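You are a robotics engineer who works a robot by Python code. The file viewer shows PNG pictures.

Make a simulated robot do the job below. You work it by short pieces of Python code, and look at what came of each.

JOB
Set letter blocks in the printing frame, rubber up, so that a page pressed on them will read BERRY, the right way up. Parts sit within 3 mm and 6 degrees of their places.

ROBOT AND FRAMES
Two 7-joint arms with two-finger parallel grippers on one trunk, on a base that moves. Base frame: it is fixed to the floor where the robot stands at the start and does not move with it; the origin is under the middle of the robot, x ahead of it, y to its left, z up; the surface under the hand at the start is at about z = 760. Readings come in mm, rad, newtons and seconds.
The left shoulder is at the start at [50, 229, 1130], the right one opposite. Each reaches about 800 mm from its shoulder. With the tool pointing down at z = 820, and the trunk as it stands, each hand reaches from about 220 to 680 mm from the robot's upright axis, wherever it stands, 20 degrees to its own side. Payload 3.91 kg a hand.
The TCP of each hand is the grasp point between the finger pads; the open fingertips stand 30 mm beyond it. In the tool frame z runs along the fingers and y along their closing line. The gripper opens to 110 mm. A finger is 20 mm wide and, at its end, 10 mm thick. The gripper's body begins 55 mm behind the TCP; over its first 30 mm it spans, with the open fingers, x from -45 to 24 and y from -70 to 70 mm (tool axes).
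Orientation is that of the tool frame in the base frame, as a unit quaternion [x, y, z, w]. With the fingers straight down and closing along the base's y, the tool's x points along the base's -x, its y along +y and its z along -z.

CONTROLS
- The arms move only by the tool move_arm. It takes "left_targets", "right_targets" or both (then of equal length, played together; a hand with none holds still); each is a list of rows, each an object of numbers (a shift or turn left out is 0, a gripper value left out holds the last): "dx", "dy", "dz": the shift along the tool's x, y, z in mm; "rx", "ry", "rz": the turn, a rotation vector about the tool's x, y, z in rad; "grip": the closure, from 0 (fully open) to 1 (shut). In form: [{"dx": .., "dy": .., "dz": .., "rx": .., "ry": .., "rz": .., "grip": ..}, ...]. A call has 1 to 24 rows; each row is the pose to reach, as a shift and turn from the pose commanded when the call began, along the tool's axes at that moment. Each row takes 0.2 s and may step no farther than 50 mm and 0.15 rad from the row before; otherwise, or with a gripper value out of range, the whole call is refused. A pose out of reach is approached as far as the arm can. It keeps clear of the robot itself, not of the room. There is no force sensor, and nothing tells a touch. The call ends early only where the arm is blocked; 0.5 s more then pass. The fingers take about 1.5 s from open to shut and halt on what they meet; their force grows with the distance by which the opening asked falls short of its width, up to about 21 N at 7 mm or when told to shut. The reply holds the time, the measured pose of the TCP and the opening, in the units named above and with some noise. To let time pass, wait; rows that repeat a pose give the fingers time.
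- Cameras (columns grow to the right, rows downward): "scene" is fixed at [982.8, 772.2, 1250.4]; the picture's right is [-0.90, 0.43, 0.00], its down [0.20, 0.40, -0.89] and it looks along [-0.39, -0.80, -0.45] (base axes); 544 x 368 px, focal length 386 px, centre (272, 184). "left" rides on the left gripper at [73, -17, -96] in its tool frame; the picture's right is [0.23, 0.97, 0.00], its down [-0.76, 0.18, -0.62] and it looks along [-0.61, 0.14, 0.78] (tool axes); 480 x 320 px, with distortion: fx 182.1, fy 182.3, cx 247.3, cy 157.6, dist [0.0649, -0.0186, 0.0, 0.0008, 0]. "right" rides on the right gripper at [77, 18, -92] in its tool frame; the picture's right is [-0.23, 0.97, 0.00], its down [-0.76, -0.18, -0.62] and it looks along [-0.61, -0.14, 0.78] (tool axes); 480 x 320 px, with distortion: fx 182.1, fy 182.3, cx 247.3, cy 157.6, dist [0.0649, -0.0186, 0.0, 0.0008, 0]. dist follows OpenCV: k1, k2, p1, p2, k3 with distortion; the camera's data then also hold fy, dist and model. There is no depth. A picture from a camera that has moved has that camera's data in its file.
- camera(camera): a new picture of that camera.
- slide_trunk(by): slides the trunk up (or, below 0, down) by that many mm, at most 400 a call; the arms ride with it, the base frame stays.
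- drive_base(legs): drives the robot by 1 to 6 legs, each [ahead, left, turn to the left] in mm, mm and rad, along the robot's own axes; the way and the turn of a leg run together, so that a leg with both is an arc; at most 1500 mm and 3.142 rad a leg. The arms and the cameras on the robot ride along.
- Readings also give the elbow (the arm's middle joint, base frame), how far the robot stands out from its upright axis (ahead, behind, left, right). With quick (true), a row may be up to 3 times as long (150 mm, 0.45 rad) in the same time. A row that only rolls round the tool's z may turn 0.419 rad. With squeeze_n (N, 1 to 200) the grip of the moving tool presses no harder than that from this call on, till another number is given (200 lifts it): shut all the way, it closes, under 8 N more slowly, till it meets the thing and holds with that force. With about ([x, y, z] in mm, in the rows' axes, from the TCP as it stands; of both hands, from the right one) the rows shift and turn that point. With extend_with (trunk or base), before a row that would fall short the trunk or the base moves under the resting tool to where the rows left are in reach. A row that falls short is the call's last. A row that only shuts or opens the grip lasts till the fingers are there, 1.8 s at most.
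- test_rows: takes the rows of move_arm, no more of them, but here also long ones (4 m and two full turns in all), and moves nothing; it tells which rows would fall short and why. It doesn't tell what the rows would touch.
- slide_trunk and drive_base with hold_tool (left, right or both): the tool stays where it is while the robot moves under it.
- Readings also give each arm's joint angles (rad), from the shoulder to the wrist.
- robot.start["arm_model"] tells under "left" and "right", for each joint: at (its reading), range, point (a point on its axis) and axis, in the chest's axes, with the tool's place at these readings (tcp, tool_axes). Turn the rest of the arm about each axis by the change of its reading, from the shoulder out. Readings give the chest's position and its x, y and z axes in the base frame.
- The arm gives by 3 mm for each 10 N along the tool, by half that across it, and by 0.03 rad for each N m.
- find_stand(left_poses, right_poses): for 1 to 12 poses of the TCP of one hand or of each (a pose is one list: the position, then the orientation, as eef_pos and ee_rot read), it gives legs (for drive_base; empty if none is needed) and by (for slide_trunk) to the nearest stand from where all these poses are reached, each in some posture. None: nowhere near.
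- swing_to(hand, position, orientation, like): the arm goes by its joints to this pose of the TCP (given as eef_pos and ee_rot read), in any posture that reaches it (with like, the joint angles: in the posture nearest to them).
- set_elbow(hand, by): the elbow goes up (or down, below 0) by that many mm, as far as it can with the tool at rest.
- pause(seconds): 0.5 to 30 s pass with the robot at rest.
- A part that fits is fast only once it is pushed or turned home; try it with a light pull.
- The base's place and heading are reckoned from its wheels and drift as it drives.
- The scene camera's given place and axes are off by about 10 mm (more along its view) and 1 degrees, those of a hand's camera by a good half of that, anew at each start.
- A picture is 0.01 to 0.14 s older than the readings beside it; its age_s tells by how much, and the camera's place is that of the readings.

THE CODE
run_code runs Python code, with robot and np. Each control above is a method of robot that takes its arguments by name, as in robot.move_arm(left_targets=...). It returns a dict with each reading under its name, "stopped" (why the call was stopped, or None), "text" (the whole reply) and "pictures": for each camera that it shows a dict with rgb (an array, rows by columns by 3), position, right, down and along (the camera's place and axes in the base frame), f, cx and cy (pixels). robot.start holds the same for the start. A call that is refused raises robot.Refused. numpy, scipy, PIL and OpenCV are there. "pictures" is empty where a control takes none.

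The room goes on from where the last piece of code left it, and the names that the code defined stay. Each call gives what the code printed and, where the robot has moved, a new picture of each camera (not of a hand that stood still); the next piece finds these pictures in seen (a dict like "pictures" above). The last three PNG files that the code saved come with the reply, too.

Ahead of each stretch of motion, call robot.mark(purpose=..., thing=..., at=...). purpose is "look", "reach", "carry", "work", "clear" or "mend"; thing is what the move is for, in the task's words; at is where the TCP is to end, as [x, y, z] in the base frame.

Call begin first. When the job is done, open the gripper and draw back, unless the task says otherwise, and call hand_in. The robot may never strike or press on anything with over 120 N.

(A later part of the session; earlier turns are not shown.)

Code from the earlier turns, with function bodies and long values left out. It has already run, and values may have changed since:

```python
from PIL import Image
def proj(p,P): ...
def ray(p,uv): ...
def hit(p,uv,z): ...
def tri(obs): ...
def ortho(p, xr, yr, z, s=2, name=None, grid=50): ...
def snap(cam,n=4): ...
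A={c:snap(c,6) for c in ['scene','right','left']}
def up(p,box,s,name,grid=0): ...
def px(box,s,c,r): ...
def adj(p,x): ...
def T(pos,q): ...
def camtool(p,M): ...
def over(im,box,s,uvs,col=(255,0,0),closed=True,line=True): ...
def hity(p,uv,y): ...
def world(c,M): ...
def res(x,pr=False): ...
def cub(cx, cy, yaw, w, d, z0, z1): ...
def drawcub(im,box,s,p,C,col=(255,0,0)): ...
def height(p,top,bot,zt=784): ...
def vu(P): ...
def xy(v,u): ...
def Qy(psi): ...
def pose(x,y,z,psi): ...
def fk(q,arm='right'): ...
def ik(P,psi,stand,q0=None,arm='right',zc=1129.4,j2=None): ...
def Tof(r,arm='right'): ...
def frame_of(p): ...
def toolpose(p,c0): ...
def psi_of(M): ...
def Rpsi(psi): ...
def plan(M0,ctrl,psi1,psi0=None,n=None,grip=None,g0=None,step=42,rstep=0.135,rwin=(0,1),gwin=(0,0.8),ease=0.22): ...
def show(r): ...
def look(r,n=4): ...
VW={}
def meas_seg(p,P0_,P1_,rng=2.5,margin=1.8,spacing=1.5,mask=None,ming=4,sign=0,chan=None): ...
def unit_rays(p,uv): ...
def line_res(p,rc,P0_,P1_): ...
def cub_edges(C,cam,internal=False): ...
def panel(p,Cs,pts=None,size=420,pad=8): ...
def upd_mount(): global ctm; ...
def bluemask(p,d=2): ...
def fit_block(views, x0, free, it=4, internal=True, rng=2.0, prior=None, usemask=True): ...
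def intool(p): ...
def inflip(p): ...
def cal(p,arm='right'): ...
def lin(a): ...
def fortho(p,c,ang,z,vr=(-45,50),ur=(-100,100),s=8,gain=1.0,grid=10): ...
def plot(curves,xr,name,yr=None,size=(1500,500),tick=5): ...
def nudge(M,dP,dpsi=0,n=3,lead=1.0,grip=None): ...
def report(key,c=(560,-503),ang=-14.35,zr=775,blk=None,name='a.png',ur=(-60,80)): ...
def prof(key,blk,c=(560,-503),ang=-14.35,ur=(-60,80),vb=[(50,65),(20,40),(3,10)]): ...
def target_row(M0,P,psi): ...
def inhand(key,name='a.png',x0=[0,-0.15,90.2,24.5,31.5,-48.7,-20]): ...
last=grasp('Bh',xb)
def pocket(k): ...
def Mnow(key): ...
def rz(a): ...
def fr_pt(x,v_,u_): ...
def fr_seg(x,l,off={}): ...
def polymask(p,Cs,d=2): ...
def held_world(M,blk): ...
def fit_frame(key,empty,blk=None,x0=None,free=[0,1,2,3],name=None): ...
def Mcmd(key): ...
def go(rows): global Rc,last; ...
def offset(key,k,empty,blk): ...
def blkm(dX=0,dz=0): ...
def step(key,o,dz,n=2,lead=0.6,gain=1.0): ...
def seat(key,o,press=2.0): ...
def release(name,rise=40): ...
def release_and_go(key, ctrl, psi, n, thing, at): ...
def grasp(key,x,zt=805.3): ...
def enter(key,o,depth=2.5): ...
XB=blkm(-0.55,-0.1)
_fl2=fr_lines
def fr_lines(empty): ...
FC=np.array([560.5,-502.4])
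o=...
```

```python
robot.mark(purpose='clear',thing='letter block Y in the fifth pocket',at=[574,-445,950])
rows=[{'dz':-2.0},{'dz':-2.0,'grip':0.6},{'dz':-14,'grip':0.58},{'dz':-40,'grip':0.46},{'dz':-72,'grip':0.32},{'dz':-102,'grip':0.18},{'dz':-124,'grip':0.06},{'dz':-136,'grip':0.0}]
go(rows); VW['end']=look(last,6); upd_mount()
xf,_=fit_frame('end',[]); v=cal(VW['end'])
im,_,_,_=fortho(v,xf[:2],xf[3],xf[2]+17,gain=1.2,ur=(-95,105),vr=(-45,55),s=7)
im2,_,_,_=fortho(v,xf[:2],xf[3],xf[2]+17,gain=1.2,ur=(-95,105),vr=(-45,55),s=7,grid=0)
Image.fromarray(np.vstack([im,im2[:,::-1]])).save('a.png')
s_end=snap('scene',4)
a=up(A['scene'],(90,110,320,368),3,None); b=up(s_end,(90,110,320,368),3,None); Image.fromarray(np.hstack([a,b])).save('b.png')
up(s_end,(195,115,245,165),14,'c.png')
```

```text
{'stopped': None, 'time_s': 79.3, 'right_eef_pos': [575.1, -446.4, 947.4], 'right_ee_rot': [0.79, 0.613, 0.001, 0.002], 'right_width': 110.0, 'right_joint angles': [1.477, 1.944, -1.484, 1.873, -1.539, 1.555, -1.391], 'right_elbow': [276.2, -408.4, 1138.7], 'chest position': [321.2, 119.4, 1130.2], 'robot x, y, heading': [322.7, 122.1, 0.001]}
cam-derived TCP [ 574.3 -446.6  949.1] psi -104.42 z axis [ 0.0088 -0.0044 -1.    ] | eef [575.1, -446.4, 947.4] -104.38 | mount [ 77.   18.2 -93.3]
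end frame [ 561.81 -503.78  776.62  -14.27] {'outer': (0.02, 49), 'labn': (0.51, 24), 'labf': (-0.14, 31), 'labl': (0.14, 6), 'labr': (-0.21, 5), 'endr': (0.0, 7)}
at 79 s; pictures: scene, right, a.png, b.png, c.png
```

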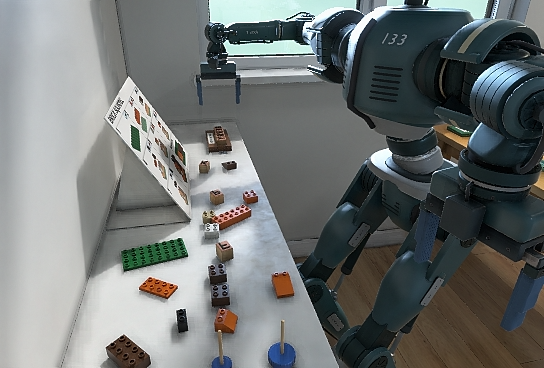

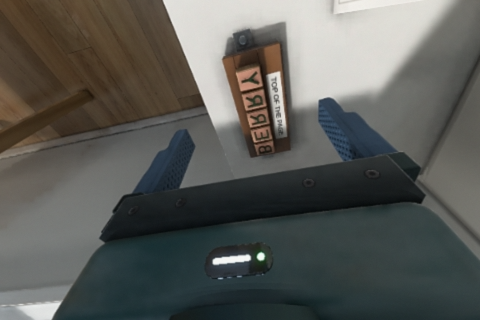

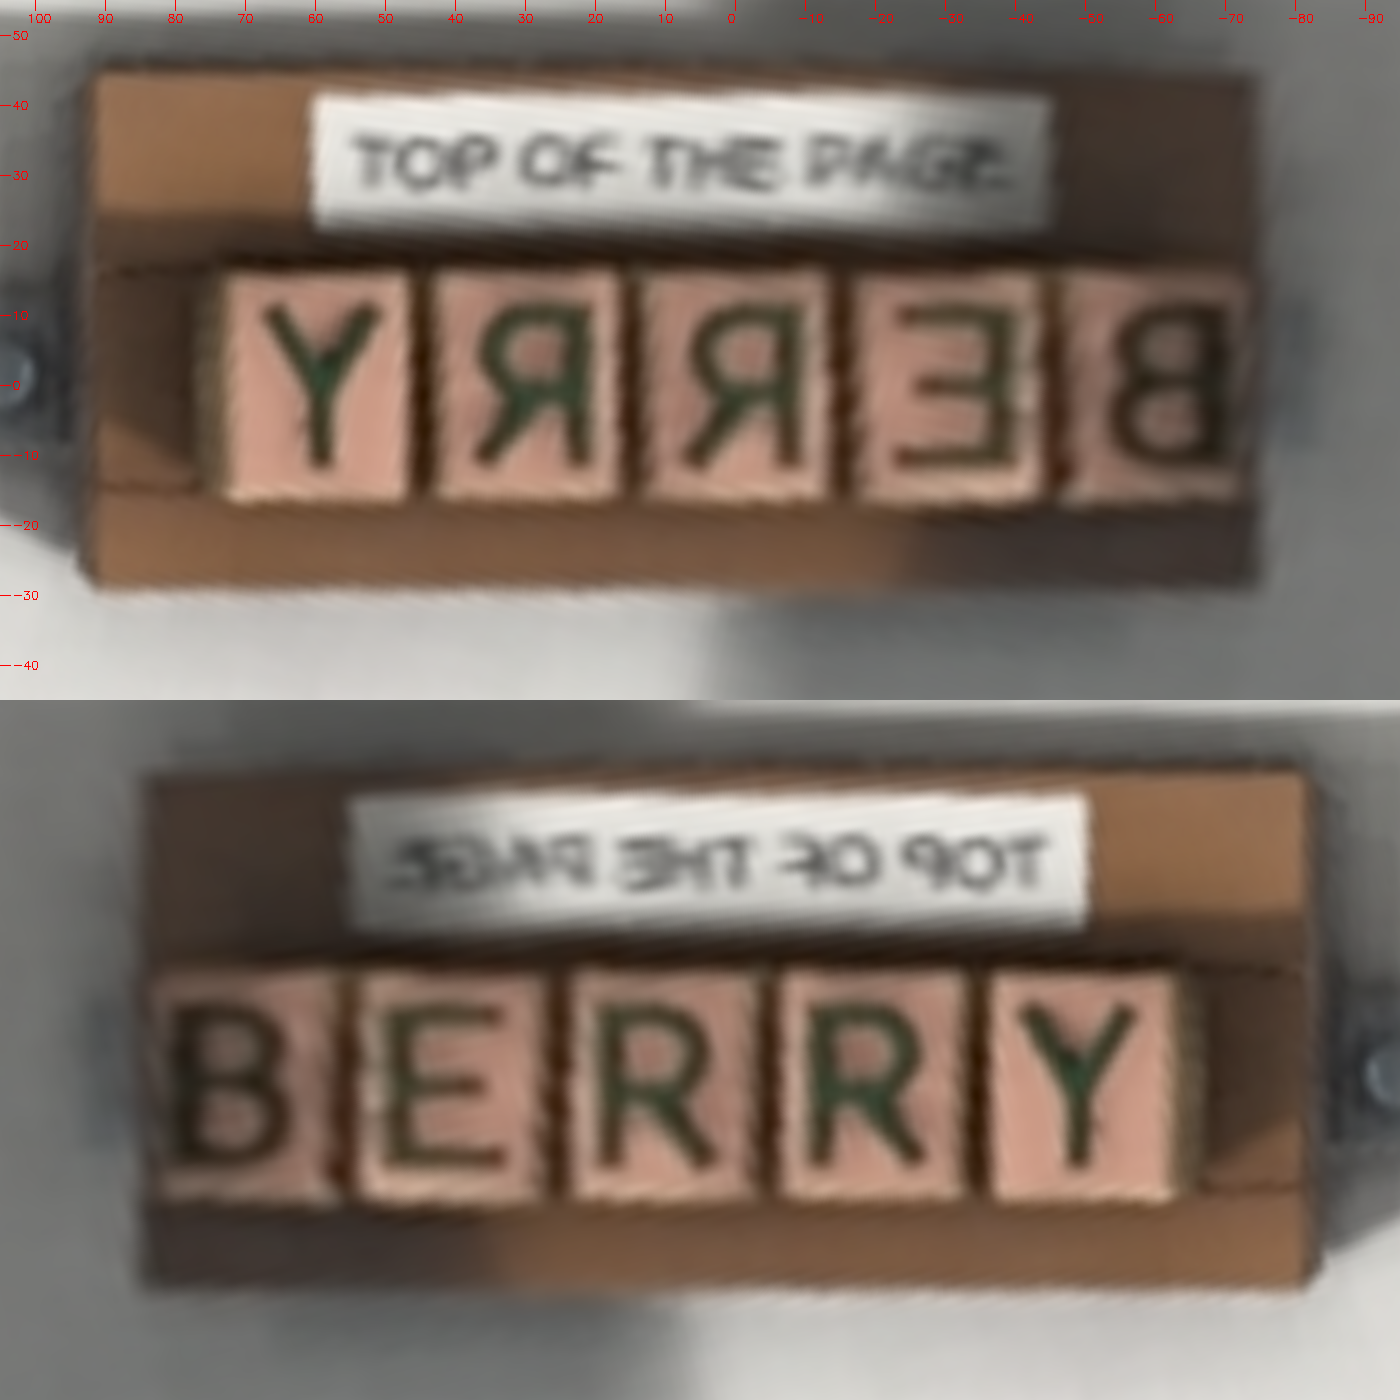

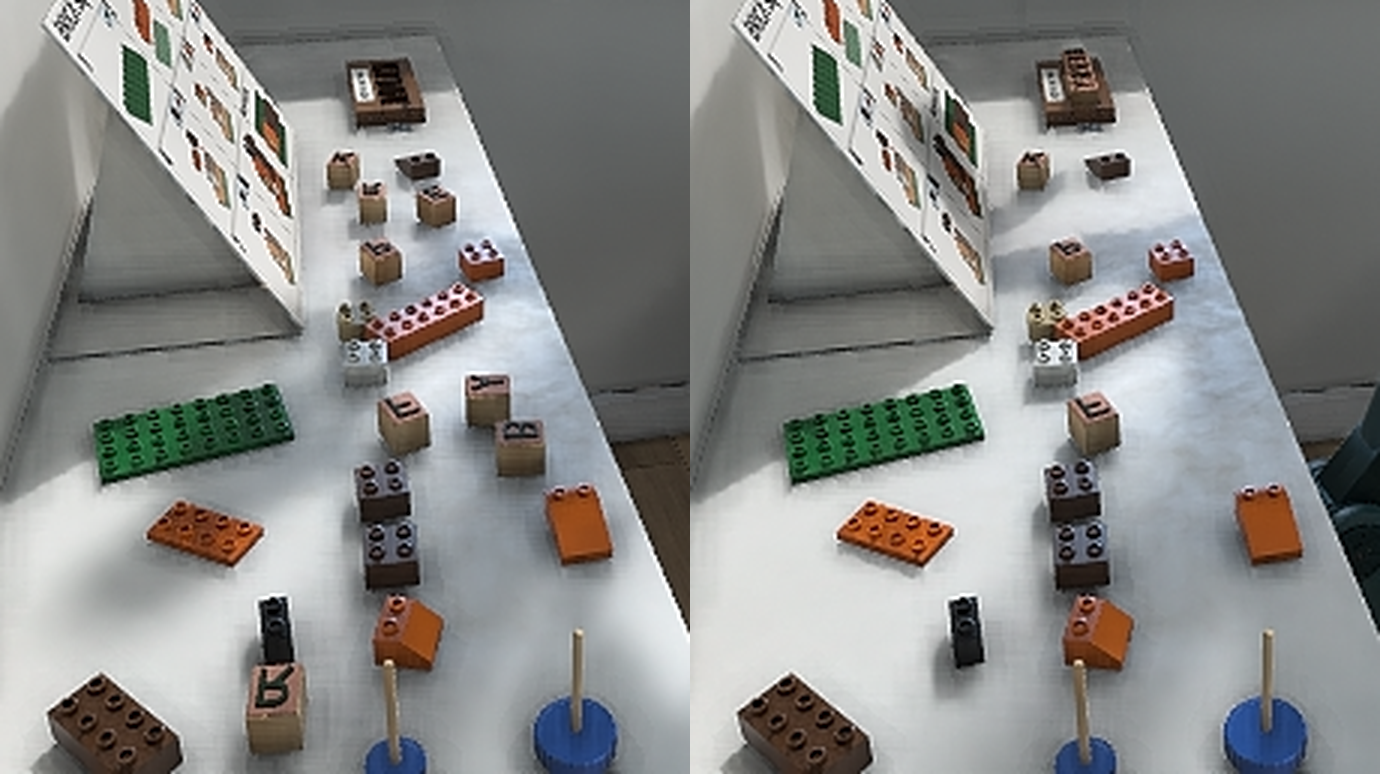

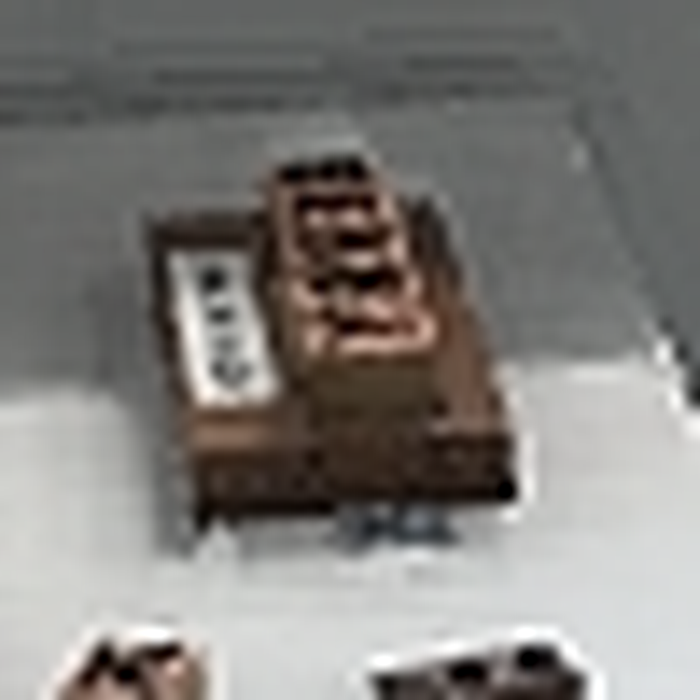

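Request:
hand_in()

```text
Handed in.
```

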